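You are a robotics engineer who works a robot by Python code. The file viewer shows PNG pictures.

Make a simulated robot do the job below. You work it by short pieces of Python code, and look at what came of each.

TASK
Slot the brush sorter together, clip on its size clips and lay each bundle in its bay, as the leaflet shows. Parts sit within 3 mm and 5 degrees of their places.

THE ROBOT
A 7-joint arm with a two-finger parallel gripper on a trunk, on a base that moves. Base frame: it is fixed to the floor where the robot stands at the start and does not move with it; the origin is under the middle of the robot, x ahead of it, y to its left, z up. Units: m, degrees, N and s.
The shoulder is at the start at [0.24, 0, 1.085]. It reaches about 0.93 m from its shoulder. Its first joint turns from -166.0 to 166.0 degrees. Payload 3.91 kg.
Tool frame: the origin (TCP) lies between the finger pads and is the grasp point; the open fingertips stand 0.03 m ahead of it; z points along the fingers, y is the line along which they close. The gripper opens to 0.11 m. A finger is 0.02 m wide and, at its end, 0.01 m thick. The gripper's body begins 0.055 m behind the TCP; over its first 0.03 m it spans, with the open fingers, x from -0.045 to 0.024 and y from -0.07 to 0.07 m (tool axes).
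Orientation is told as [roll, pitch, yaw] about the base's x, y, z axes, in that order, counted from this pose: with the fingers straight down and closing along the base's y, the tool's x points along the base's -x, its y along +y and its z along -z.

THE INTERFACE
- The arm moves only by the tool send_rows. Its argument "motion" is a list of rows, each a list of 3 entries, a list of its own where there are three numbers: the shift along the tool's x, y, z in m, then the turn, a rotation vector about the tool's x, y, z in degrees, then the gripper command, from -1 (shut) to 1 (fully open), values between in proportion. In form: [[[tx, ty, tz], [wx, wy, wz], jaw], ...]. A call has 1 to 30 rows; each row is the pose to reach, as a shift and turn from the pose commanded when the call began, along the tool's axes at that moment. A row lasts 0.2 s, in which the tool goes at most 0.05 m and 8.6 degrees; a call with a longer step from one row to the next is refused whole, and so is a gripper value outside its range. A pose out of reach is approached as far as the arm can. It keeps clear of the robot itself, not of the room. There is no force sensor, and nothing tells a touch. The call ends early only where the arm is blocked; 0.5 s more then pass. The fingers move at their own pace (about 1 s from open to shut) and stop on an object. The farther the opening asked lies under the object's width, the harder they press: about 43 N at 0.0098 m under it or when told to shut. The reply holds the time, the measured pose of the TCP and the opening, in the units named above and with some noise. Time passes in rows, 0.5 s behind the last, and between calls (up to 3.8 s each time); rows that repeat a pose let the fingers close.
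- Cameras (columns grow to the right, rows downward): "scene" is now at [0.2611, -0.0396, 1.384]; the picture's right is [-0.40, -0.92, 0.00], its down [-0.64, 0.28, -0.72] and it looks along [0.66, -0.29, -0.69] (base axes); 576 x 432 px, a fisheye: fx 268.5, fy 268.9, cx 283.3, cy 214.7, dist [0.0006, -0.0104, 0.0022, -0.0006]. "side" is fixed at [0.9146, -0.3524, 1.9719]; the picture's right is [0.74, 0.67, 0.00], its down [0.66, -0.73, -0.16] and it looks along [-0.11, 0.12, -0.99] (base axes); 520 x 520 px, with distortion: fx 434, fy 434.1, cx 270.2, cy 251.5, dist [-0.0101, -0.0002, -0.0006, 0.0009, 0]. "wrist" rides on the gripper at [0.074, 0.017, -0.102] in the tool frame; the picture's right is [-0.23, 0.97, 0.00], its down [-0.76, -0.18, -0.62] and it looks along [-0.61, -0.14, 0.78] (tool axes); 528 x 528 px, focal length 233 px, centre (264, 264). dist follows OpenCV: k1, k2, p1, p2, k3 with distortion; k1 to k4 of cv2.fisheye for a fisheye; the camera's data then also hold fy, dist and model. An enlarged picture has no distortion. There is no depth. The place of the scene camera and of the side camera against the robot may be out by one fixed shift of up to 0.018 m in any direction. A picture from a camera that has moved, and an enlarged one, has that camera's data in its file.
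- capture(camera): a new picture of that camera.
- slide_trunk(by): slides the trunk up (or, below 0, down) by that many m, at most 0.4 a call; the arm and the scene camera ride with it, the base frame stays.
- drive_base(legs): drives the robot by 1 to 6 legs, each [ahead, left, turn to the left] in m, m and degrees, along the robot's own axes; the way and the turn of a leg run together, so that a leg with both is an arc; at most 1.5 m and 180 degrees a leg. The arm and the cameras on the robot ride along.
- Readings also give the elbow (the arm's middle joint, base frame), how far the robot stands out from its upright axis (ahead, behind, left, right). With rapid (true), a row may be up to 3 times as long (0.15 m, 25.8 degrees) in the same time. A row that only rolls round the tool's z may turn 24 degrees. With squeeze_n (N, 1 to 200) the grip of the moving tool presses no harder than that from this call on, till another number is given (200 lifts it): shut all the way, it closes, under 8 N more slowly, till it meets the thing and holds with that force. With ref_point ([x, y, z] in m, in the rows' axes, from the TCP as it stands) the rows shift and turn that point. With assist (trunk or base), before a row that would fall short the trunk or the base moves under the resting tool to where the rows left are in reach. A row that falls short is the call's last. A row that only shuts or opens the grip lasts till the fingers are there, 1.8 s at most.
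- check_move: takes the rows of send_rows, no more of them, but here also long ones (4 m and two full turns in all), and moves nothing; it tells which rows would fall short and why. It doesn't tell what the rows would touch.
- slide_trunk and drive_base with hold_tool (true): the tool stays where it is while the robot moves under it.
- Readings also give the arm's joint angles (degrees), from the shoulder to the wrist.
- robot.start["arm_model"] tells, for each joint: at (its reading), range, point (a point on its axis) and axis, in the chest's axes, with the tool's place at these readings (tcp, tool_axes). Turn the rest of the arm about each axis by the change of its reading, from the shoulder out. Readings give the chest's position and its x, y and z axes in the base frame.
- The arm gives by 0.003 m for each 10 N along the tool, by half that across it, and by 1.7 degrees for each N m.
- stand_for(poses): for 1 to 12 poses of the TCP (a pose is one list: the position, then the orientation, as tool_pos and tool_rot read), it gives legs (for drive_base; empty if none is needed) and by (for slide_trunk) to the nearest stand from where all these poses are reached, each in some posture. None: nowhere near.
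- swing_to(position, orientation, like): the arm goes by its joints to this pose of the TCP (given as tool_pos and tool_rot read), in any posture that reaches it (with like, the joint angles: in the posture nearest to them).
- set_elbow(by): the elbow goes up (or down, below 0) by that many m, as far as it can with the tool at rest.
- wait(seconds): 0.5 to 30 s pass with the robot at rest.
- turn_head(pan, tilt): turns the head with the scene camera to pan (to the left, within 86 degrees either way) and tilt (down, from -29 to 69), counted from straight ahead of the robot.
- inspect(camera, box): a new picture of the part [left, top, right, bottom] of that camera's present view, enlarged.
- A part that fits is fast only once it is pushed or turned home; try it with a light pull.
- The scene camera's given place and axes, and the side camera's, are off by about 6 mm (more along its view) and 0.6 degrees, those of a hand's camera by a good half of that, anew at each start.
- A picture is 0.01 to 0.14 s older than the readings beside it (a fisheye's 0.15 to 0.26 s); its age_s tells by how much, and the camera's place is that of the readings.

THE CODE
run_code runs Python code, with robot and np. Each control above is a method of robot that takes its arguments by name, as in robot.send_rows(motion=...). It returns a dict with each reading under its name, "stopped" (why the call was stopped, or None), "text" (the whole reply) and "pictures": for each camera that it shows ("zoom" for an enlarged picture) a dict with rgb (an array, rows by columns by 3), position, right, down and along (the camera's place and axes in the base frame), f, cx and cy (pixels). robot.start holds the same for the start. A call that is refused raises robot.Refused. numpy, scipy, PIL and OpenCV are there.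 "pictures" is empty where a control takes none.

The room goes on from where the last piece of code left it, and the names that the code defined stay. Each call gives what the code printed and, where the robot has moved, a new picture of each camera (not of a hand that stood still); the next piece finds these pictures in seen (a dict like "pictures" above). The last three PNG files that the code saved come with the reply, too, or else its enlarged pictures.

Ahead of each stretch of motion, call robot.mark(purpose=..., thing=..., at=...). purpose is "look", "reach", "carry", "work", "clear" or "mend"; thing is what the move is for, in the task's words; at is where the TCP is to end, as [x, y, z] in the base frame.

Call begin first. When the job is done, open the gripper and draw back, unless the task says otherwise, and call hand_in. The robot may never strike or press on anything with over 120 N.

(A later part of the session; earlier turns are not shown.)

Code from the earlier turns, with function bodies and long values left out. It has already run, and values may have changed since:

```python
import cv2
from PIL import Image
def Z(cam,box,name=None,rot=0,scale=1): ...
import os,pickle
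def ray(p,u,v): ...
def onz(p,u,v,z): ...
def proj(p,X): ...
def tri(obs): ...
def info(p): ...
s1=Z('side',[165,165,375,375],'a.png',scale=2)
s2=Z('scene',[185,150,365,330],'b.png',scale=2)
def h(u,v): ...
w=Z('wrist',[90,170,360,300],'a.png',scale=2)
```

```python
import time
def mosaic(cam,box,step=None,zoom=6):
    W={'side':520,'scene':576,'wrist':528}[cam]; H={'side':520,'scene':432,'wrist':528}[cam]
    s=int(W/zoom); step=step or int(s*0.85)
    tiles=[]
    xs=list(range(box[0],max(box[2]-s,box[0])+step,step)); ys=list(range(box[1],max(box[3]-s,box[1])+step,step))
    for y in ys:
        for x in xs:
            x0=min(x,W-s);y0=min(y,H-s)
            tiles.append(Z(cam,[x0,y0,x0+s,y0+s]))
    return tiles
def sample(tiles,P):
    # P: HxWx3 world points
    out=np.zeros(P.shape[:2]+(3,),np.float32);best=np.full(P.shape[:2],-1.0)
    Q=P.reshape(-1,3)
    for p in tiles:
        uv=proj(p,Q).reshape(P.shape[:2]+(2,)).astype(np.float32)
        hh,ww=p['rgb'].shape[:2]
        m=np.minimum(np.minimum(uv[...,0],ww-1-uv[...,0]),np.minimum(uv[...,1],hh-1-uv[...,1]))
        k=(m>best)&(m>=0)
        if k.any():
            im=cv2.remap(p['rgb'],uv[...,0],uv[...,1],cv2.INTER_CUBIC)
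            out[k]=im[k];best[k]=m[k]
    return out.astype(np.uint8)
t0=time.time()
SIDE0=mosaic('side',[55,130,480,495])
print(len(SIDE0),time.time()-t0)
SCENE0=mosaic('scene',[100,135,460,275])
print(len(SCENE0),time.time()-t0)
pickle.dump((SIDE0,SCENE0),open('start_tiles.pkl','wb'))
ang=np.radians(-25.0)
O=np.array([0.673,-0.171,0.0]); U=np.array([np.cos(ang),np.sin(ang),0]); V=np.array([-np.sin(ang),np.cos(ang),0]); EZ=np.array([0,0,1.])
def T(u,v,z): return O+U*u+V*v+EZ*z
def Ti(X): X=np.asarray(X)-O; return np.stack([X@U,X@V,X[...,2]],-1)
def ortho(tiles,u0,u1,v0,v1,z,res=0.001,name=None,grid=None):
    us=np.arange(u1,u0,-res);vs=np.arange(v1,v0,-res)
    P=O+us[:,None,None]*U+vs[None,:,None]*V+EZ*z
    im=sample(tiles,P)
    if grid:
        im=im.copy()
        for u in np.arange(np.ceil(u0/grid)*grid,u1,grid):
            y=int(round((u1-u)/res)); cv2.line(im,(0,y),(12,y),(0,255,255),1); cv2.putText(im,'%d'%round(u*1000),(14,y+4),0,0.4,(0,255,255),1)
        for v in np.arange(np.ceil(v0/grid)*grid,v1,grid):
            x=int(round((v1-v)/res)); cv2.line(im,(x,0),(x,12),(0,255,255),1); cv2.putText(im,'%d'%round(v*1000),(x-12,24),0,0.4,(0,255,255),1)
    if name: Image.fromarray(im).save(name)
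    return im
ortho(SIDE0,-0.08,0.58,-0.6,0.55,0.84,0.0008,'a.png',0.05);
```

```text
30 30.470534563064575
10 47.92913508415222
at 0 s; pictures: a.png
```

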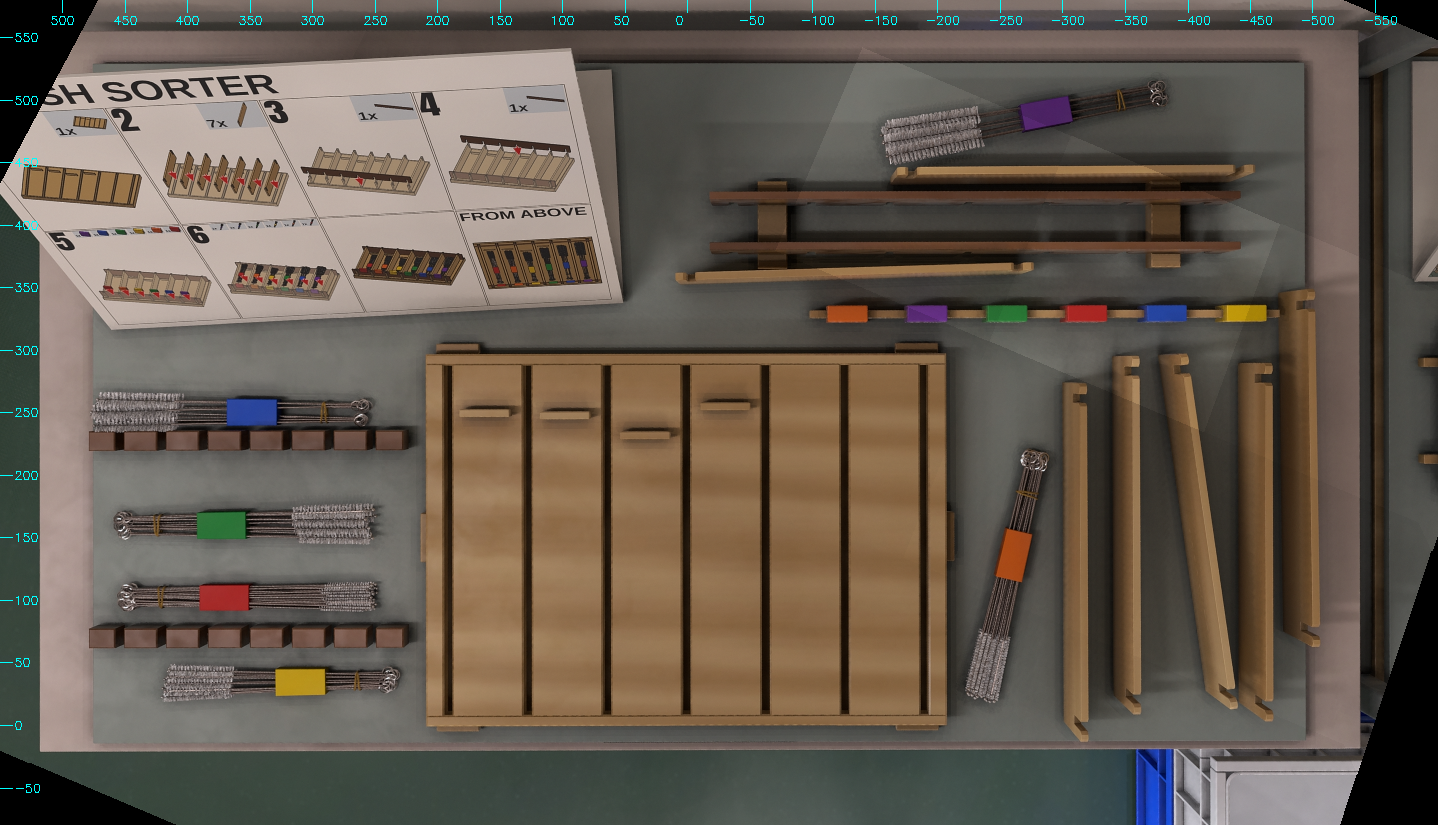

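```python
a=Z('scene',[305,225,355,275],'a.png',scale=2)
b=Z('scene',[340,150,400,210],'b.png',scale=2)
ortho(SIDE0,0.22,0.46,-0.35,-0.05,0.84,0.00025,'c.png',0.02);
```

```text
at 0 s; pictures: a.png, b.png, c.png
```

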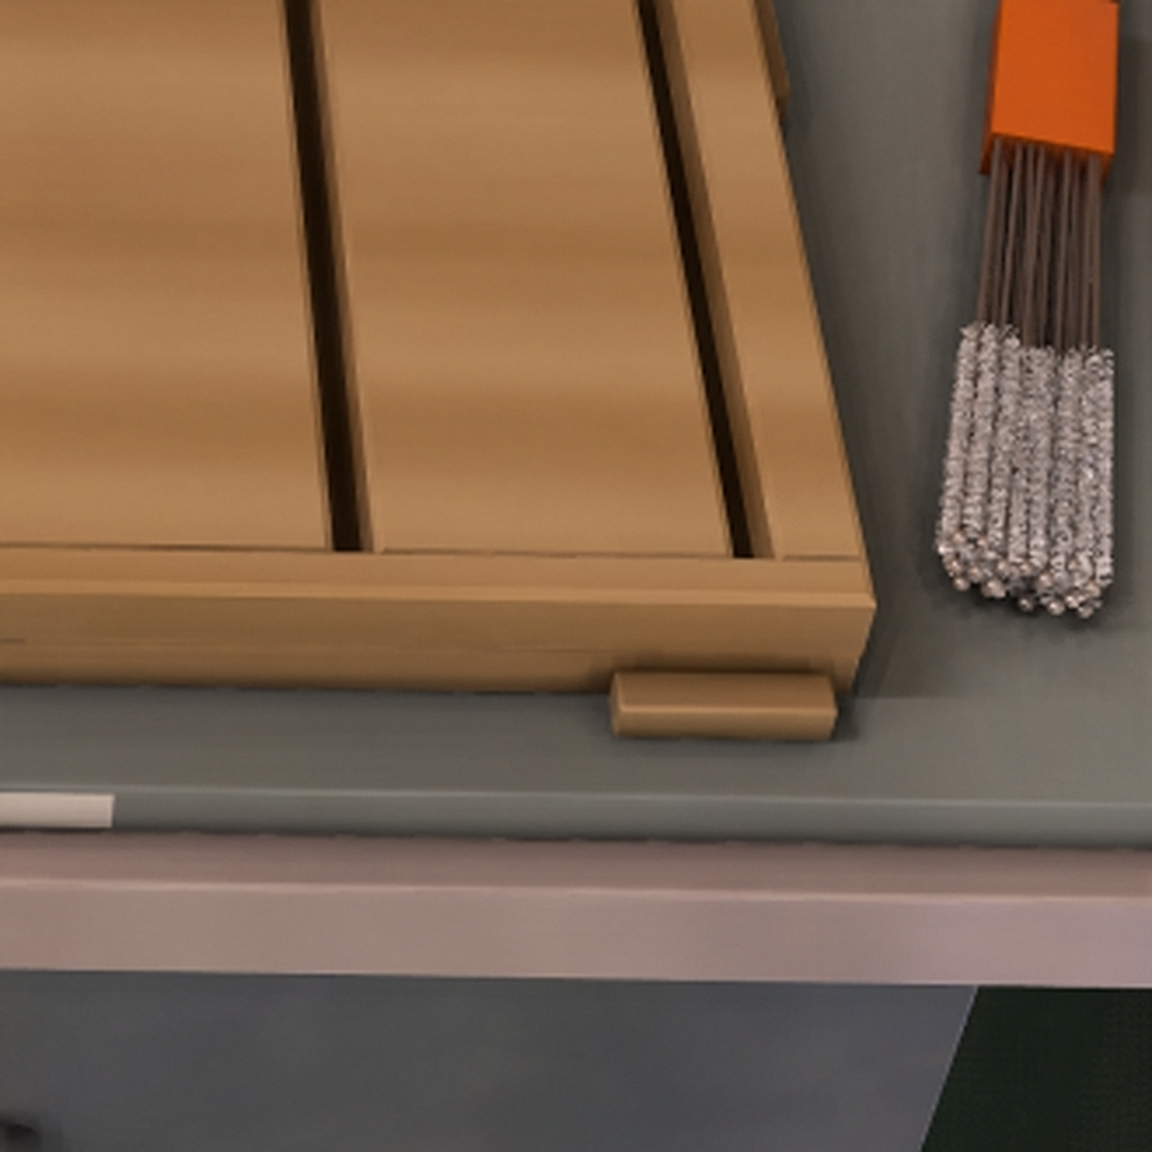

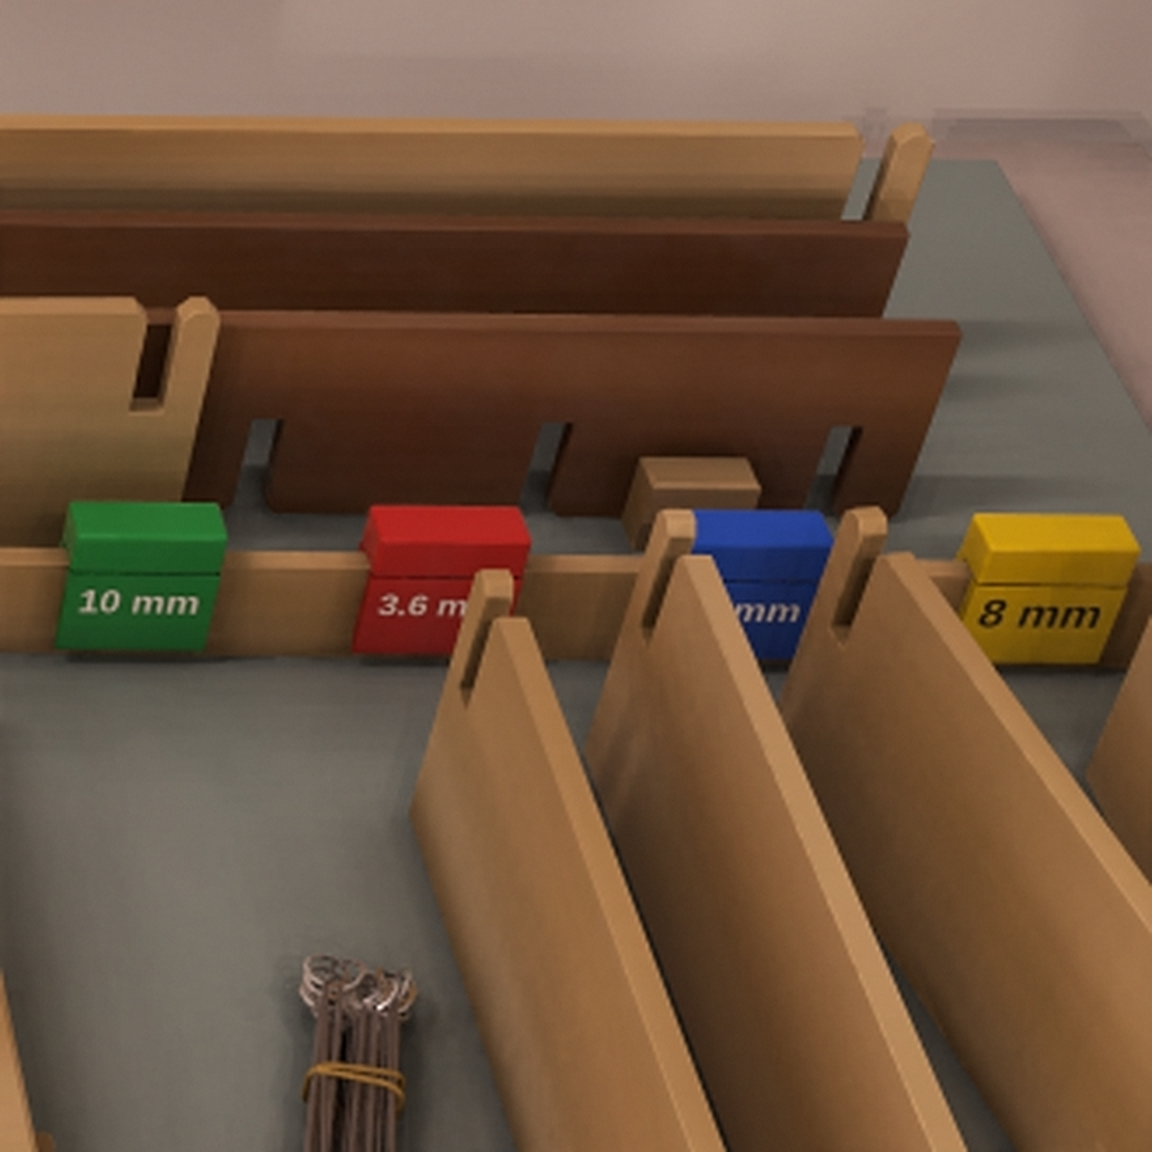

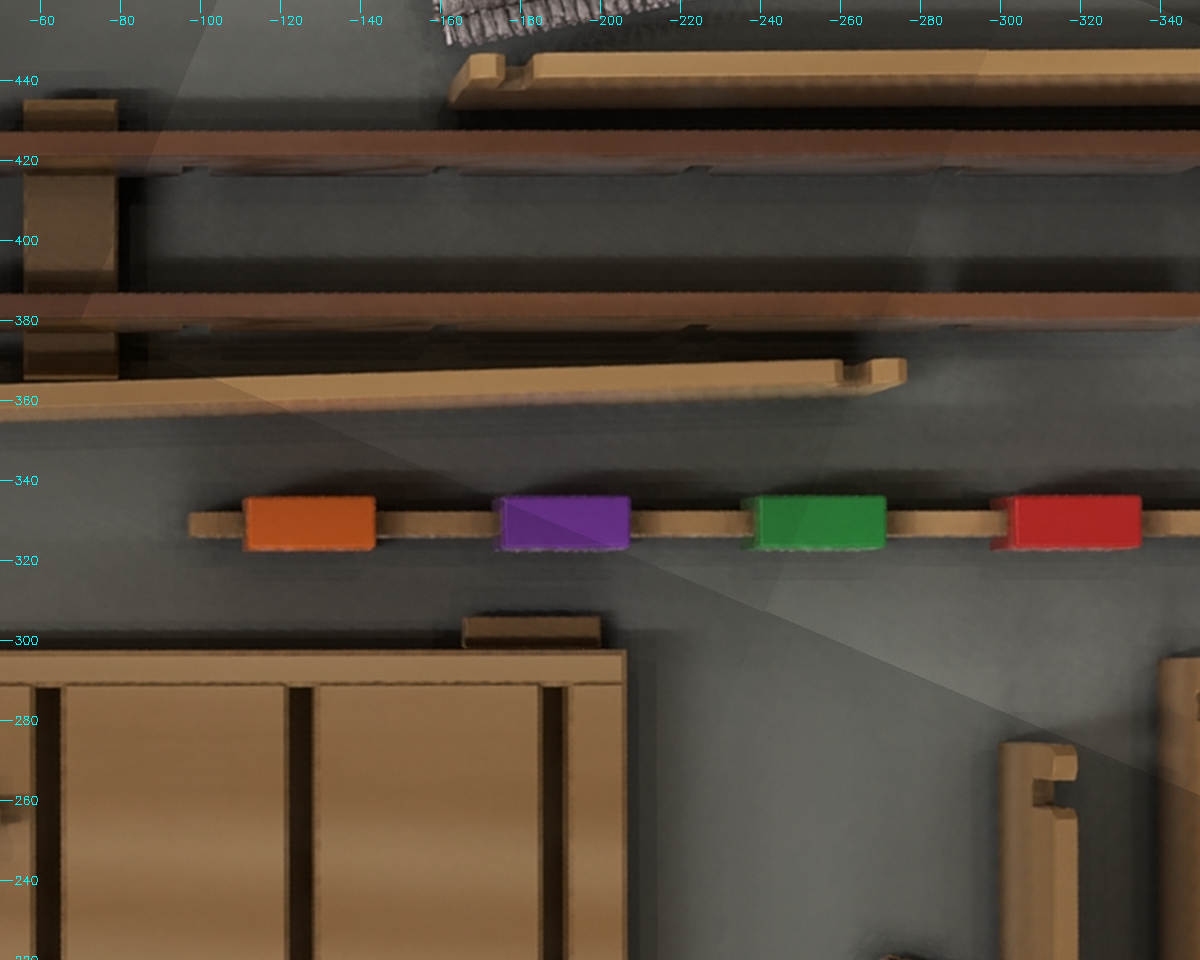

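```python
a=Z('side',[0,0,300,300],'a.png',scale=2)
b=Z('scene',[130,220,480,432],'b.png',scale=2)
for i in range(5):
    r=robot.capture(camera='wrist')
    print({k:v for k,v in r.items() if k not in('pictures',)}, r['pictures']['wrist']['position'], r['pictures']['wrist']['along'])
WR0=mosaic('wrist',[0,170,420,360],zoom=4)
print(len(WR0))
```

```text
{'stopped': None, 'text': 'taken', 'taken': ''} [ 0.4753 -0.0627  1.1913] [ 0.6082 -0.1425 -0.7809]
{'stopped': None, 'text': 'taken', 'taken': ''} [ 0.4753 -0.0627  1.1913] [ 0.6082 -0.1425 -0.7809]
{'stopped': None, 'text': 'taken', 'taken': ''} [ 0.4753 -0.0627  1.1913] [ 0.6082 -0.1425 -0.7809]
{'stopped': None, 'text': 'taken', 'taken': ''} [ 0.4753 -0.0627  1.1913] [ 0.6082 -0.1425 -0.7809]
{'stopped': None, 'text': 'taken', 'taken': ''} [ 0.4753 -0.0627  1.1913] [ 0.6082 -0.1425 -0.7809]
8
at 0 s; pictures: a.png, b.png
```

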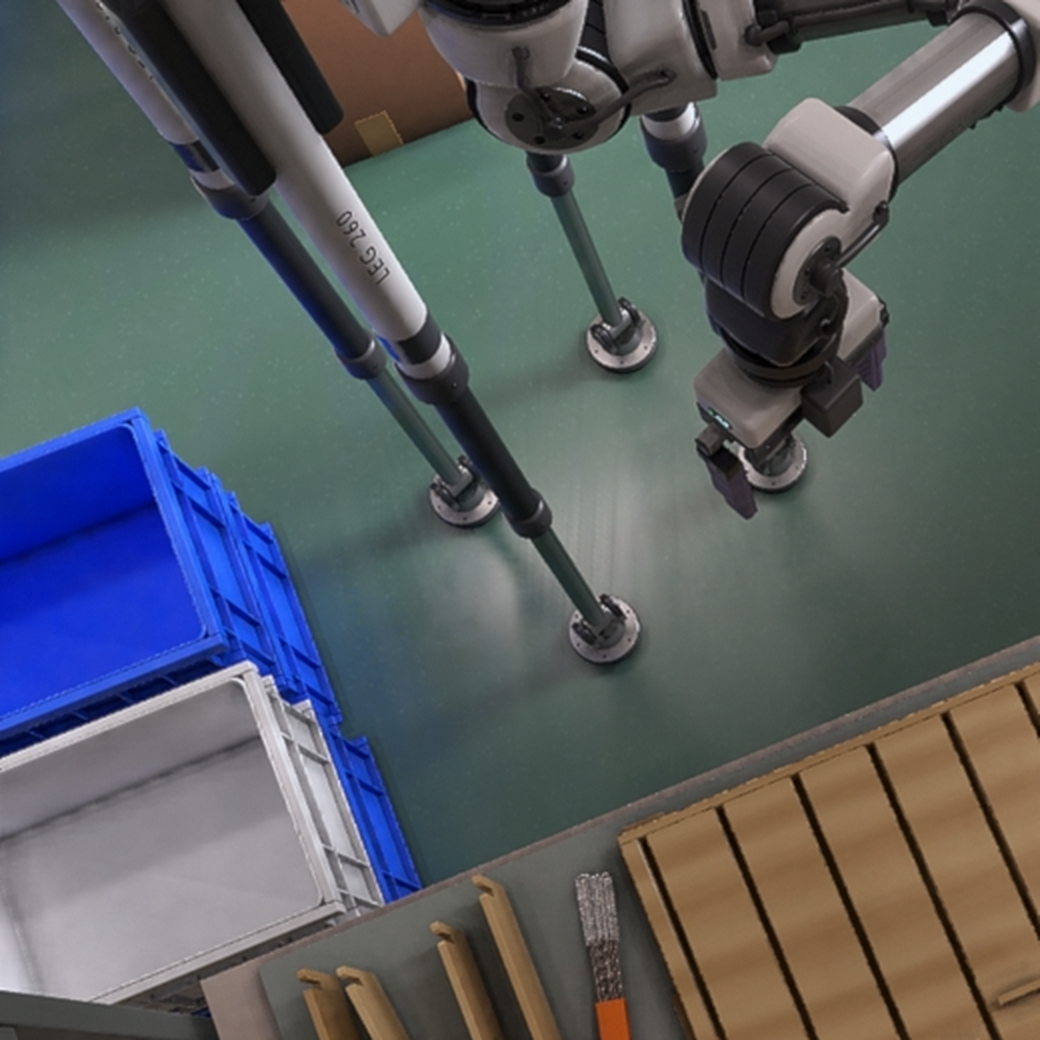

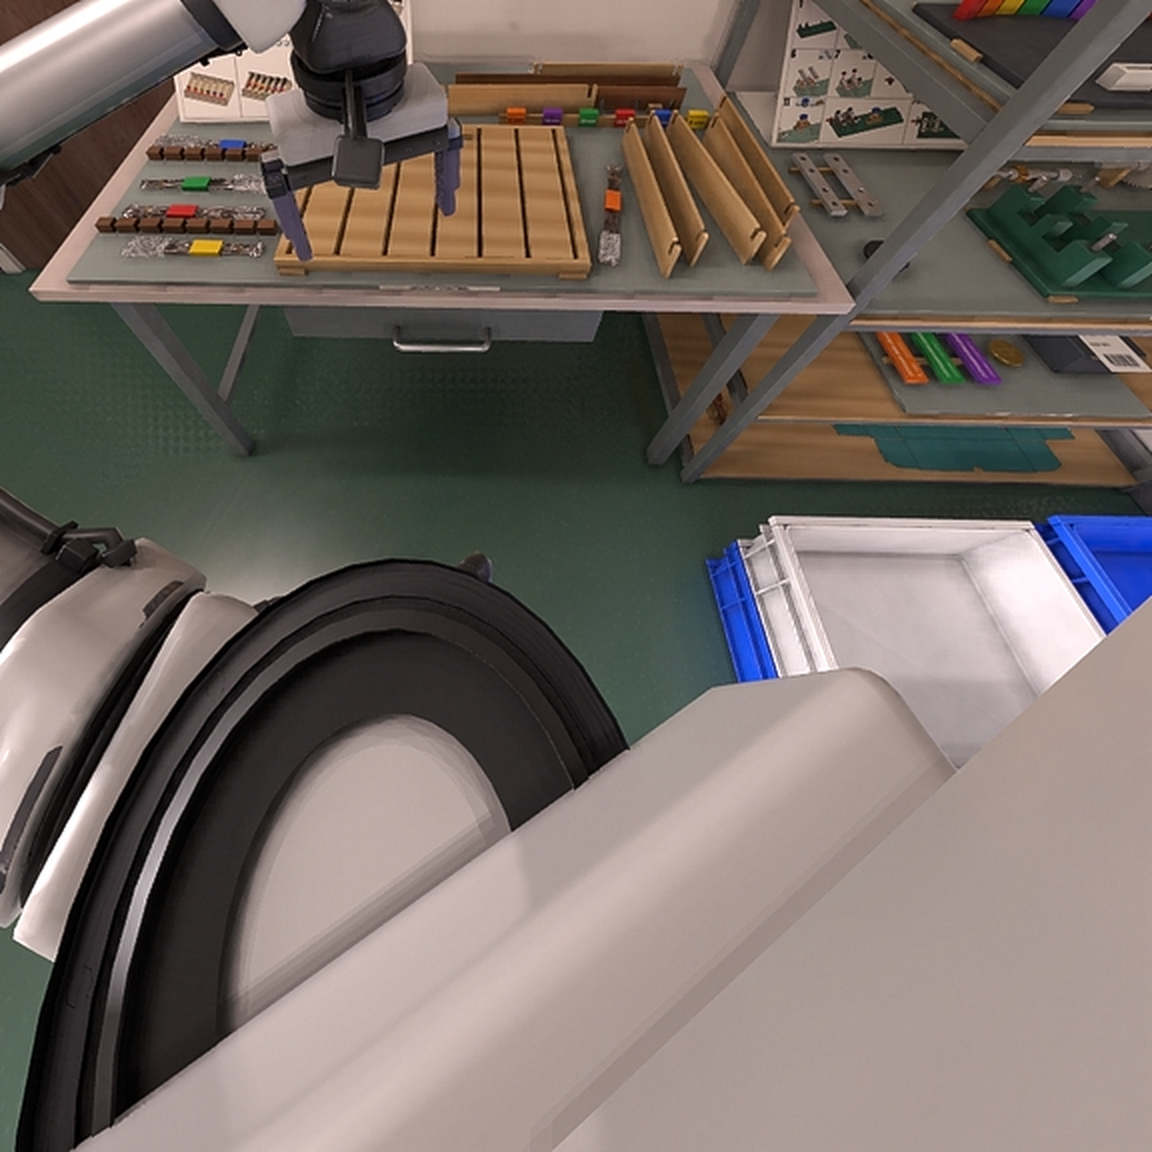

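```python
from scipy.spatial.transform import Rotation as Rot
from scipy.optimize import least_squares
from scipy.ndimage import gaussian_filter1d
try:
    import matplotlib; matplotlib.use('Agg'); import matplotlib.pyplot as plt; print('mpl ok')
except Exception as e: print(e)
print('crate',[Ti(onz(a,*h(*q),0)).round(3) for q in [(345,735),(420,890),(275,530)]])
print('feet',[Ti(onz(a,*h(*q),0)).round(3) for q in [(604,630),(464,494),(621,339),(773,459)]])
def samplef(tiles,P):
    out=np.zeros(P.shape[:2]+(3,),np.float32);best=np.full(P.shape[:2],-1.0)
    Q=P.reshape(-1,3)
    for p in tiles:
        uv=proj(p,Q).reshape(P.shape[:2]+(2,)).astype(np.float32)
        hh,ww=p['rgb'].shape[:2]
        m=np.minimum(np.minimum(uv[...,0],ww-1-uv[...,0]),np.minimum(uv[...,1],hh-1-uv[...,1]))
        k=(m>best)&(m>=0)
        if k.any():
            im=cv2.remap(p['rgb'].astype(np.float32),uv[...,0],uv[...,1],cv2.INTER_CUBIC)
            out[k]=im[k];best[k]=m[k]
    return out
def strip(tiles,P0,P1,N,w,res=0.0001,n=200):
    ts=np.linspace(0,1,n);ss=np.arange(-w,w+res/2,res)
    P=P0+(P1-P0)*ts[:,None,None]+N*ss[None,:,None]
    return samplef(tiles,P),ts,ss
def strips_png(items,name,w=0.006):
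    ims=[]
    for lab,tiles,P0,P1,N in items:
        im,ts,ss=strip(tiles,P0,P1,N,w,res=w/100,n=300)
        im=np.clip(im*1.4,0,255).astype(np.uint8).copy()
        for s in np.arange(-int(w*1000),int(w*1000)+1):
            x=int(round(100+s/1000/w*100)); cv2.line(im,(x,0),(x,10 if s else 20),(0,255,255),1); cv2.line(im,(x,299),(x,290 if s else 280),(0,255,255),1)
        cv2.putText(im,lab,(2,36),0,0.45,(255,255,0),1)
        ims.append(np.pad(im,((2,2),(2,2),(0,0)),constant_values=255))
    while len(ims)%6: ims.append(ims[0]*0)
    Image.fromarray(np.vstack([np.hstack(ims[i:i+6]) for i in range(0,len(ims),6)])).save(name)
z=0.84
items=[('matfar',SIDE0,T(.530,-.48,z),T(.530,.05,z),U),('matright',SIDE0,T(.36,-.494,z),T(.52,-.494,z),V),('matleft',SIDE0,T(0,.476,z),T(.31,.476,z),V),
('tabnear',SIDE0,T(-.019,-.53,z),T(-.019,.51,z),U),('tabright',SIDE0,T(0,-.538,z),T(.54,-.538,z),V),('tableft',SIDE0,T(0,.518,z),T(.37,.518,z),V),
('basefar',SIDE0,T(.297,-.16,z),T(.297,.16,z),U),('basenear',SIDE0,T(0,-.16,z),T(0,.16,z),U),('baseR',SIDE0,T(0.01,-.207,z),T(.29,-.207,z),V),('baseL',SIDE0,T(0.01,.209,z),T(.29,.209,z),V),
('seamfar',SIDE0,T(.289,-.2,z),T(.289,.2,z),U),('seamnear',SIDE0,T(.008,-.2,z),T(.008,.2,z),U)]
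items+=[('g%d'%i,SIDE0,T(.012,0.002+(3-i)*.0635,z),T(.285,0.002+(3-i)*.0635,z),V) for i in range(7)]
strips_png(items,'a.png',w=0.007)
```

```text
No module named 'matplotlib'
crate [array([-0.494, -0.603,  0.   ]), array([-0.253, -0.581,  0.   ]), array([-0.81 , -0.596,  0.   ])]
feet [array([-0.495, -0.226,  0.   ]), array([-0.757, -0.335,  0.   ]), array([-0.889, -0.049,  0.   ]), array([-0.636,  0.082,  0.   ])]
at 0 s; pictures: a.png
```

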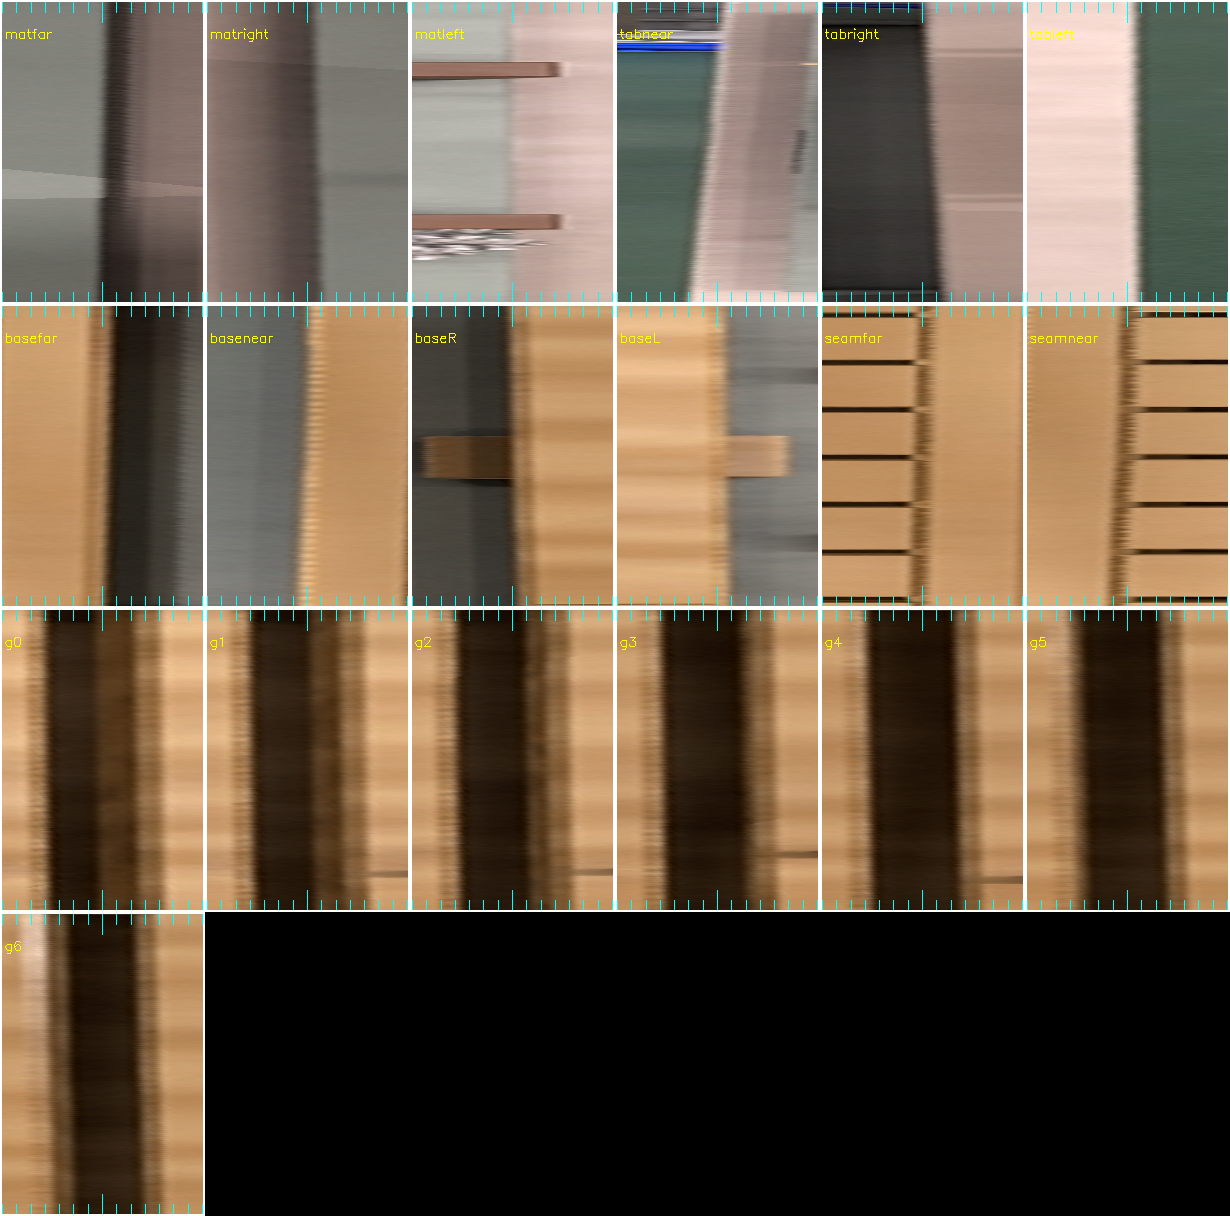

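```python
def gv(i): return 0.002+(3-i)*.0635
items=[('tabnear',SCENE0,T(-.019,-.53,z),T(-.019,.51,z),U),('seamnear',SCENE0,T(.008,-.2,z),T(.008,.2,z),U),('seamfar',SCENE0,T(.289,-.2,z),T(.289,-.03,z),U),('basefar',SCENE0,T(.297,-.2,z),T(.297,-.03,z),U),('baseR',SCENE0,T(0.01,-.207,z),T(.29,-.207,z),V)]
items+=[('g%d'%i,SCENE0,T(.012,gv(i),z),T(.285 if i>3 else .12,gv(i),z),V) for i in range(7)]
items+=[('wseamnear',WR0,T(.008,-.2,z),T(.008,.2,z),U)]+[('wg%d'%i,WR0,T(.012,gv(i),z),T(.15,gv(i),z),V) for i in range(7)]
strips_png(items,'a.png',w=0.012)
ortho(SCENE0,-0.08,0.58,-0.6,0.55,0.84,0.0008,'b.png',0.05);
```

```text
at 0 s; pictures: a.png, b.png
```

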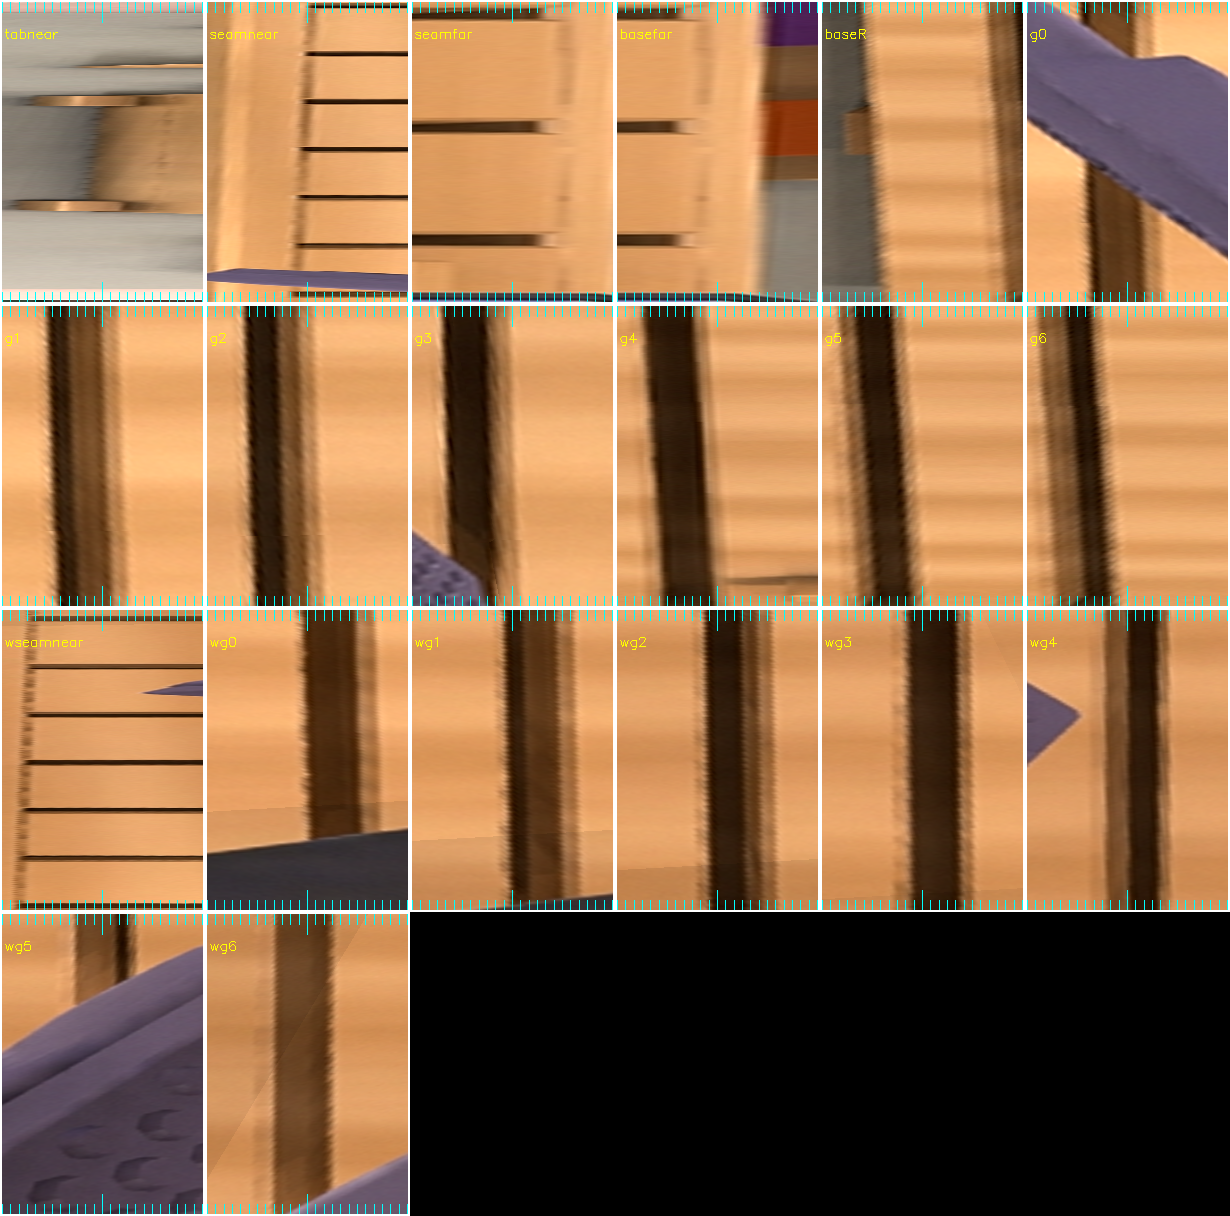

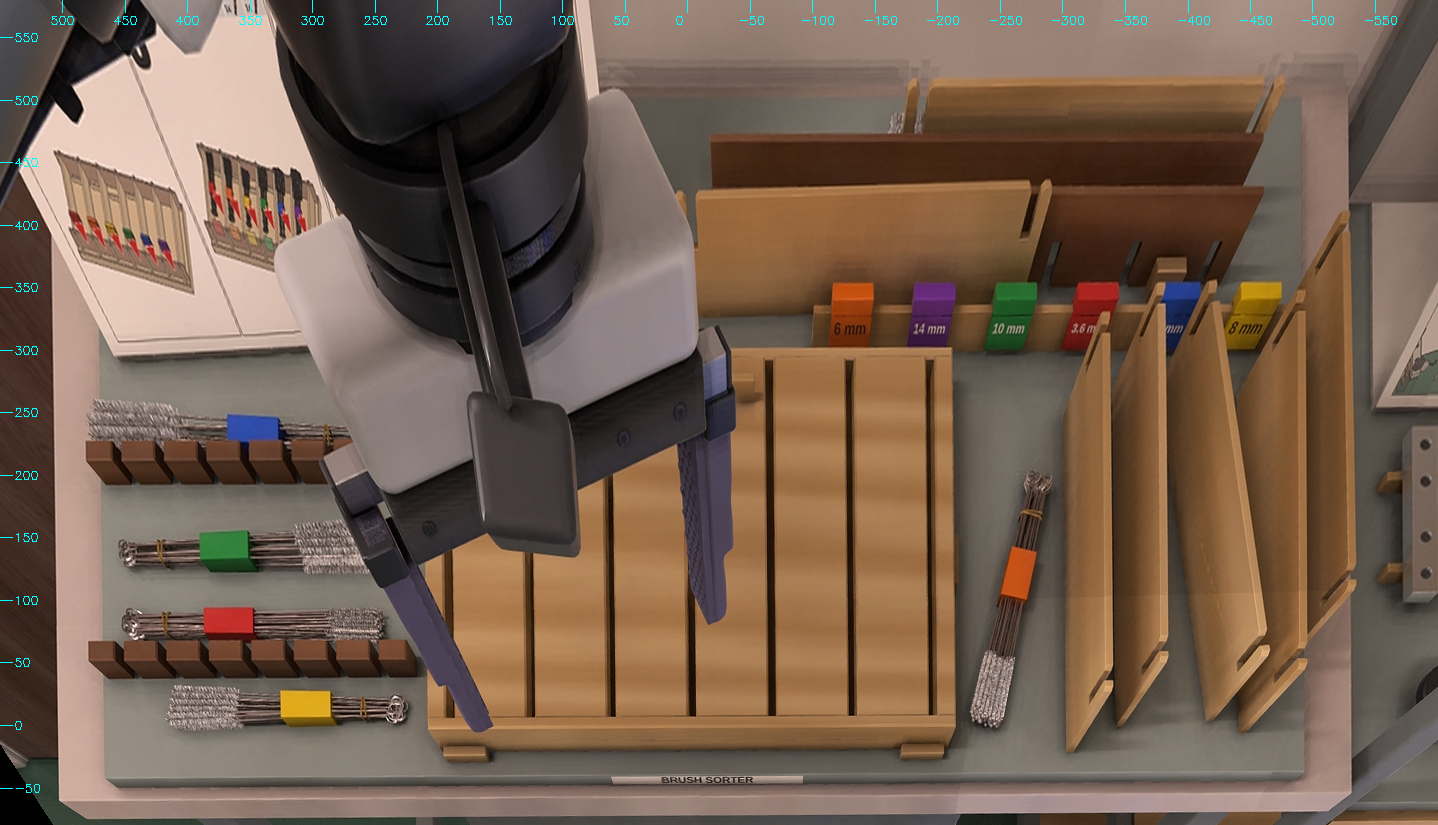

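```python
A=np.array
X_,Y_,Z_=np.eye(3)
def Rcam(p):
    R=np.stack([p['right'],p['down'],p['along']],1); u,s,vt=np.linalg.svd(R); return u@vt
def setpose(tiles,R,C):
    return [dict(p,right=R[:,0],down=R[:,1],along=R[:,2],position=np.array(C)) for p in tiles]
def Rz(d): return Rot.from_euler('z',d,degrees=True).as_matrix()
# model frame -> world
MW={'R':Rz(-25.0),'t':T(0.1485,0.002,0.84)}
def toM(tiles): return setpose(tiles,MW['R'].T@Rcam(tiles[0]),MW['R'].T@(tiles[0]['position']-MW['t']))
def edge(tiles,P0,P1,N,w,pol,k=8,res=0.00005,sig=0.00025,ch=None,minG=0,n=20):
    # pol +1: brighter toward +N ; -1 darker ; 0 any; 'dark' line
    P0=A(P0,float);P1=A(P1,float);N=A(N,float)
    im,ts,ss=strip(tiles,P0,P1,N,w+4*sig,res=res,n=k*n)
    g=im.mean(2) if ch is None else im@A(ch,float)
    out=[]
    for j in range(k):
        blk=g[j*n:(j+1)*n]
        if (im[j*n:(j+1)*n].sum(2)==0).any(): continue
        pr=blk.mean(0)
        if pol=='dark': d=gaussian_filter1d(pr,sig/res,order=2)
        elif pol==0: d=np.abs(gaussian_filter1d(pr,sig/res,order=1))
        else: d=pol*gaussian_filter1d(pr,sig/res,order=1)
        m=np.abs(ss)<=w; dd=np.where(m,d,-1e9); i=int(dd.argmax())
        if not(m[i-1] and m[i+1]): continue
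        G=d[i]*sig/res*2.5
        if G<minG: continue
        o=0.5*(d[i-1]-d[i+1])/(d[i-1]-2*d[i]+d[i+1])
        s=ss[i]+o*res; t=ts[j*n:(j+1)*n].mean()
        out.append((P0+(P1-P0)*t+N*s,s,G))
    return out
def camdirs(tiles,pts):
    p=tiles[0]; d=(A(pts)-p['position'])@Rcam(p); return d/np.linalg.norm(d,axis=1)[:,None]
def lineres(R,C,dirs,P0,D):
    # distance between rays and the line
    r=dirs@R.T; n=np.cross(r,D); n/=np.linalg.norm(n,axis=1)[:,None]
    return n@(P0-C)
PITCH=0.0635; GW=0.0032; CH=0.0012
def gy(i): return (3-i)*PITCH
side=toM(SIDE0)
obs=[]
def add(obs,name,tiles,P0,P1,N,w,pol,**kw):
    e=edge(tiles,P0,P1,N,w,pol,**kw)
    if e: obs.append((name,camdirs(tiles,[x[0] for x in e])))
    return e
for i in range(7):
    for sgn in ([-1] if i<4 else [-1,1] if i==4 else [1]):
        e=add(obs,('g',i,sgn),side,[-.135,gy(i)+sgn*GW,-CH],[.135,gy(i)+sgn*GW,-CH],Y_,0.0015,sgn)
        print(i,sgn,np.round([x[1]*1e3 for x in e],2))
for nm,P0,P1,N,pol in [('bfar',[.1485,-.16,0],[.1485,.16,0],X_,-1),('bnear',[-.1485,-.16,0],[-.1485,.16,0],X_,1),('bR',[-.14,-.209,0],[.14,-.209,0],Y_,1),('bL',[-.14,.207,0],[.14,.207,0],Y_,-1),
   ('mfar',[.3815,-.48,0],[.3815,.05,0],X_,-1),('mR',[.21,-.496,0],[.37,-.496,0],Y_,1),('tnear',[-.1675,-.3,0],[-.1675,.5,0],X_,1),('tR',[-.14,-.539,0],[.39,-.539,0],Y_,1),('tL',[-.14,.517,0],[.22,.517,0],Y_,-1)]:
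    e=add(obs,nm,side,P0,P1,N,0.0025,pol,k=12); print(nm,np.round([x[1]*1e3 for x in e],2))
obs_side=obs
R0=Rcam(side[0]);C0=side[0]['position']
def f(x):
    R=Rot.from_rotvec(x[:3]).as_matrix()@R0;C=C0+x[3:6]
    gw,hl,hw,mf,mr,tn,tr,tl,th,dy=x[6:]
    Rt=Rz(np.degrees(th));res=[]
    for nm,d in obs_side:
        if nm[0]=='g': P,D=A([0,gy(nm[1])+nm[2]*gw,-CH]),X_
        else: P,D={'bfar':([hl,0,-CH],Y_),'bnear':([-hl,0,-CH],Y_),'bR':([0,-hw+dy,-CH],X_),'bL':([0,hw+dy,-CH],X_),'mfar':([mf,0,-.02],Rt@Y_),'mR':([0,mr,-.02],Rt@X_),'tnear':([tn,0,-.03],Rt@Y_),'tR':([0,tr,-.03],Rt@X_),'tL':([0,tl,-.03],Rt@X_)}[nm]
        res.append(lineres(R,C,d,A(P),D))
    return np.concatenate(res)*1e3
x0=np.r_[np.zeros(6),GW,.1485,.208,.385,-.5,-.17,-.55,.53,0,0]
s=least_squares(f,x0,loss='soft_l1',f_scale=0.1,x_scale=1e-3)
print(np.degrees(s.x[:3]),s.x[3:]*1e3,np.std(s.fun),np.median(abs(s.fun)))
cov=np.linalg.inv(s.jac.T@s.jac)*0.06**2; print(np.degrees(np.sqrt(np.diag(cov))[:3]),np.sqrt(np.diag(cov))[3:]*1e3)
SR=Rot.from_rotvec(s.x[:3]).as_matrix()@R0;SC=C0+s.x[3:6]
side=setpose(SIDE0,SR,SC);print(SC)
```

```text
0 -1 [-0.57 -0.54 -0.52 -0.47 -0.44 -0.39 -0.35 -0.3 ]
1 -1 [-0.65 -0.63 -0.59 -0.54 -0.5  -0.45 -0.42 -0.31]
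2 -1 [-0.64 -0.59 -0.63 -0.59 -0.54 -0.49 -0.42 -0.34]
3 -1 [-0.71 -0.66 -0.62 -0.57 -0.51 -0.47 -0.43 -0.38]
4 -1 [-0.73 -0.69 -0.63 -0.57 -0.51 -0.46 -0.4  -0.35]
4 1 [-0.9  -0.85 -0.78 -0.74 -0.67 -0.63 -0.56 -0.5 ]
5 1 [-0.95 -0.9  -0.83 -0.77 -0.68 -0.62 -0.54 -0.48]
6 1 [-0.98 -0.91 -0.85 -0.78 -0.7  -0.58 -0.52  0.91]
bfar [0.7  0.65 0.61 0.55 0.52 0.48 0.43 0.39 0.35 0.29 0.25 0.21]
bnear [ 0.12  0.13  0.15  0.08  0.01 -0.05 -0.17 -0.28 -0.35 -0.43 -0.51 -0.58]
bR [-0.2  -0.15 -0.1  -0.05 -0.01  0.03  0.07  0.11  0.16  0.26  0.32  0.37]
bL [ 0.48  0.53  0.55  0.56  0.56  0.61 -0.56  0.65  0.71  0.74  0.75  0.79]
mfar [ 0.32  0.28  0.24  0.19  0.14  0.08  0.02  0.05 -0.16 -0.16 -0.18 -0.22]
mR [0.48 0.54 0.57 0.57 0.65 0.69 0.74 0.83 0.9  0.91 0.93 0.98]
tnear [-0.16 -0.3  -0.44 -0.5  -0.73 -0.9  -1.09 -1.24 -1.41 -1.55 -1.72 -1.87]
tR [-0.81 -0.72 -0.61 -0.47 -0.41 -0.28 -0.15 -0.02  0.12  0.18  0.27  0.43]
tL [-0.45 -0.44 -0.43 -0.42 -0.41 -0.38 -0.36 -0.32 -0.29 -0.28 -0.26 -0.23]
[-0.13914288 -0.12658838 -0.10123161] [-2.65491415e+00  3.13499929e+00  4.39334603e-01  3.11191776e+00
  1.48915808e+02  2.08464439e+02  3.85599627e+02 -5.03489765e+02
 -1.76467302e+02 -5.52099615e+02  5.31911658e+02 -5.30005381e-02
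 -4.22406464e-02] 0.13919772990004847 0.017676543931798495
[0.01463006 0.01249579 0.00435892] [0.25265022 0.29238317 0.12922698 0.01234362 0.02122406 0.02502883
 0.05857963 0.08409277 0.03189736 0.0958973  0.08226831 0.096756
 0.0169759 ]
[ 0.144472   -0.06116466  1.13233933]
at 0 s; pictures: none, as the robot has not moved
```

```python
GW=0.00311; HL=0.14892; HW=0.20846
for nm,P0,P1 in [('sfar',[.1405,-.18,0],[.1405,.18,0]),('snear',[-.1405,-.18,0],[-.1405,.18,0])]:
    out=[]
    for i in range(6):
        e=edge(side,[P0[0],gy(i)-.008,0],[P0[0],gy(i+1)+.008,0],X_,0.002,'dark',k=1,n=100); out+=[round(x[1]*1e3,2) for x in e]
    print(nm,out)
SEAM=0.1405
def basefit(tiles,segs,seams,extra=[],w=0.003,iters=3,prior=None,verbose=True):
    # segs: {i:(x0,x1)}; seams: list (sign, bay); extra: (P0,P1,N,pol)
    for it in range(iters):
        R0=Rcam(tiles[0]);C0=tiles[0]['position'];ob=[]
        for i,(x0,x1) in segs.items():
            dy=C0[1]-gy(i)
            for sgn in ([-1,1] if abs(dy)<0.01 else [int(np.sign(dy))]):
                P0=A([x0,gy(i)+sgn*GW,-CH]);P1=A([x1,gy(i)+sgn*GW,-CH])
                e=edge(tiles,P0,P1,Y_,w,sgn,k=max(2,int((x1-x0)/0.03)),minG=8)
                if e: ob.append((('g',i,sgn),camdirs(tiles,[x[0] for x in e]),P0,X_,1))
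        for sg,b in seams:
            P0=A([sg*SEAM,gy(b)-.008,-0.0003]);P1=A([sg*SEAM,gy(b+1)+.008,-0.0003])
            e=edge(tiles,P0,P1,X_,w,'dark',k=1,n=100,sig=0.0004)
            if e: ob.append((('s',sg,b),camdirs(tiles,[x[0] for x in e]),P0,Y_,0.7))
        for P0,P1,N,pol in extra:
            P0=A(P0);P1=A(P1);e=edge(tiles,P0,P1,N,w,pol,k=4)
            if e: ob.append((('x',),camdirs(tiles,[x[0] for x in e]),P0,(P1-P0)/np.linalg.norm(P1-P0),1))
        def f(x):
            R=Rot.from_rotvec(x[:3]).as_matrix()@R0;C=C0+x[3:6]
            r=[lineres(R,C,d,P,D)*1e3*wt for nm,d,P,D,wt in ob]
            r.append(x[:3]*1.0); r.append(x[3:]*1.0)
            return np.concatenate(r)
        s=least_squares(f,np.zeros(6),loss='cauchy',f_scale=0.5 if it==0 else 0.1,x_scale=1e-3)
        tiles=setpose(tiles,Rot.from_rotvec(s.x[:3]).as_matrix()@R0,C0+s.x[3:6])
        w=max(w*0.5,0.001)
    if verbose:
        cov=np.linalg.inv(s.jac.T@s.jac)*0.06**2
        print('n',len(s.fun),'med',np.median(abs(s.fun)).round(3),'out',(abs(s.fun)>0.3).sum(),'sd',np.degrees(np.sqrt(np.diag(cov))[:3]).round(3),(np.sqrt(np.diag(cov))[3:]*1e3).round(2),'C',tiles[0]['position'].round(4))
    return tiles
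sc=toM(SCENE0); print(sc[0]['position'])
sc=setpose(sc,Rcam(sc[0]),sc[0]['position']+A([-0.002,0.004,0]))
sc=basefit(sc,{1:(-.135,-.03),2:(-.135,0.03),3:(-.135,-.05),4:(-.135,.135),5:(-.135,.135),6:(-.135,.135)},[(-1,b) for b in range(1,6)]+[(1,4),(1,5)],extra=[([HL,-.2,-0.0002],[HL,-.03,-.0002],X_,-1)][:0],w=0.004,iters=4)
wr=toM(WR0); print(wr[0]['position'])
wr=setpose(wr,Rcam(wr[0]),wr[0]['position']+A([0.0095,-0.002,0]))
wr=basefit(wr,{0:(-.135,-.04),1:(-.135,-.02),2:(-.135,0.0),3:(-.135,0),4:(-.135,-.1),6:(-.135,-.03)},[(-1,b) for b in range(0,6)],w=0.004,iters=4)
def orthoM(tiles,x0,x1,y0,y1,z,res=0.001,name=None,grid=None,gain=1.0):
    us=np.arange(x1,x0,-res);vs=np.arange(y1,y0,-res)
    P=us[:,None,None]*X_+vs[None,:,None]*Y_+Z_*z
    im=np.clip(samplef(tiles,P)*gain,0,255).astype(np.uint8)
    if grid:
        for u in np.arange(np.ceil(x0/grid)*grid,x1,grid):
            y=int(round((x1-u)/res)); cv2.line(im,(0,y),(12,y),(0,255,255),1); cv2.putText(im,'%d'%round(u*1000),(14,y+4),0,0.4,(0,255,255),1)
        for v in np.arange(np.ceil(y0/grid)*grid,y1,grid):
            x=int(round((y1-v)/res)); cv2.line(im,(x,0),(x,12),(0,255,255),1); cv2.putText(im,'%d'%round(v*1000),(x-12,24),0,0.4,(0,255,255),1)
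    if name: Image.fromarray(im).save(name)
    return im
a=orthoM(side,-.2,.4,-.55,.25,0,0.0006);b=orthoM(sc,-.2,.4,-.55,.25,0,0.0006,grid=0.05)
Image.fromarray((a//2+b//2)).save('a.png')
```

```text
sfar [np.float64(-0.08), np.float64(-0.12), np.float64(-0.14), np.float64(-0.15), np.float64(-0.19), np.float64(-0.21)]
snear [np.float64(-0.36), np.float64(-0.37), np.float64(-0.28), np.float64(-0.23), np.float64(-0.23), np.float64(-0.43)]
[-0.57734022 -0.05698762  0.544     ]
n 50 med 0.025 out 0 sd [0.034 0.028 0.01 ] [0.25 0.37 0.3 ] C [-0.5677 -0.0432  0.5394]
[-0.37344661  0.0126015   0.3513    ]
n 31 med 0.024 out 0 sd [0.026 0.13  0.023] [0.7  0.25 0.65] C [-0.3596  0.0131  0.3491]
at 0 s; pictures: a.png
```

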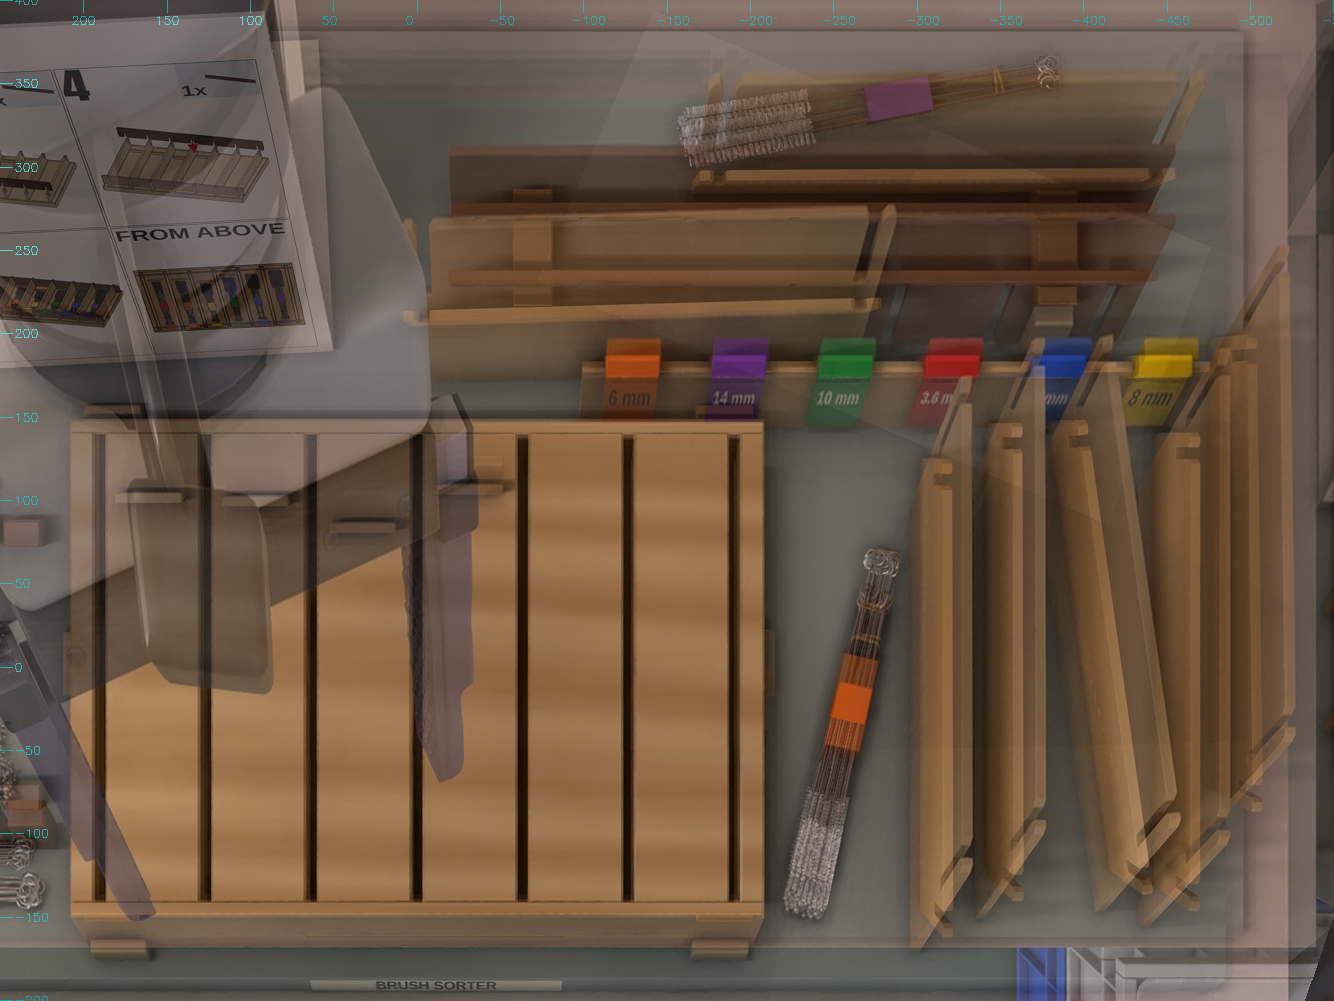

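```python
def plane(tiles,O3,A3,B3,a0,a1,b0,b1,res,name=None,grid=None,gain=1.0,lines=False):
    # image x runs a0->a1 along A3, image y runs b0->b1 along B3
    sa=np.sign(a1-a0);sb=np.sign(b1-b0)
    as_=np.arange(a0,a1,res*sa);bs=np.arange(b0,b1,res*sb)
    P=A(O3,float)+as_[None,:,None]*A(A3,float)+bs[:,None,None]*A(B3,float)
    im=np.clip(samplef(tiles,P)*gain,0,255).astype(np.uint8)
    if grid:
        for b in np.arange(np.ceil(min(b0,b1)/grid)*grid,max(b0,b1),grid):
            y=int(round((b-b0)*sb/res)); cv2.line(im,(0,y),(12,y),(0,255,255),1); cv2.putText(im,'%d'%round(b*1000),(14,y+4),0,0.4,(0,255,255),1)
            if lines: 
                for a in np.arange(np.ceil(min(a0,a1)/grid)*grid,max(a0,a1),grid): cv2.circle(im,(int(round((a-a0)*sa/res)),y),1,(0,255,255),-1)
        for a in np.arange(np.ceil(min(a0,a1)/grid)*grid,max(a0,a1),grid):
            x=int(round((a-a0)*sa/res)); cv2.line(im,(x,0),(x,12),(0,255,255),1); cv2.putText(im,'%d'%round(a*1000),(x-12,24),0,0.4,(0,255,255),1)
    if name: Image.fromarray(im).save(name)
    return im
def triM(obs):
    # obs: (tiles, point on ray)
    Aa=np.zeros((3,3));b=np.zeros(3)
    for t,P in obs:
        C=t[0]['position'];d=A(P)-C;d/=np.linalg.norm(d);M=np.eye(3)-np.outer(d,d);Aa+=M;b+=M@C
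    X=np.linalg.solve(Aa,b)
    return X,[float(np.linalg.norm(np.cross(X-t[0]['position'],(A(P)-t[0]['position'])/np.linalg.norm(A(P)-t[0]['position'])))) for t,P in obs]
zz=0.04
a=orthoM(side,.16,.32,-.47,-.23,zz,0.0002,grid=0.01,gain=1.3,name='a.png');b=orthoM(sc,.12,.32,-.47,-.23,zz,0.0002,grid=0.01,gain=1.3,name='b.png')
```

```text
at 0 s; pictures: a.png, b.png
```

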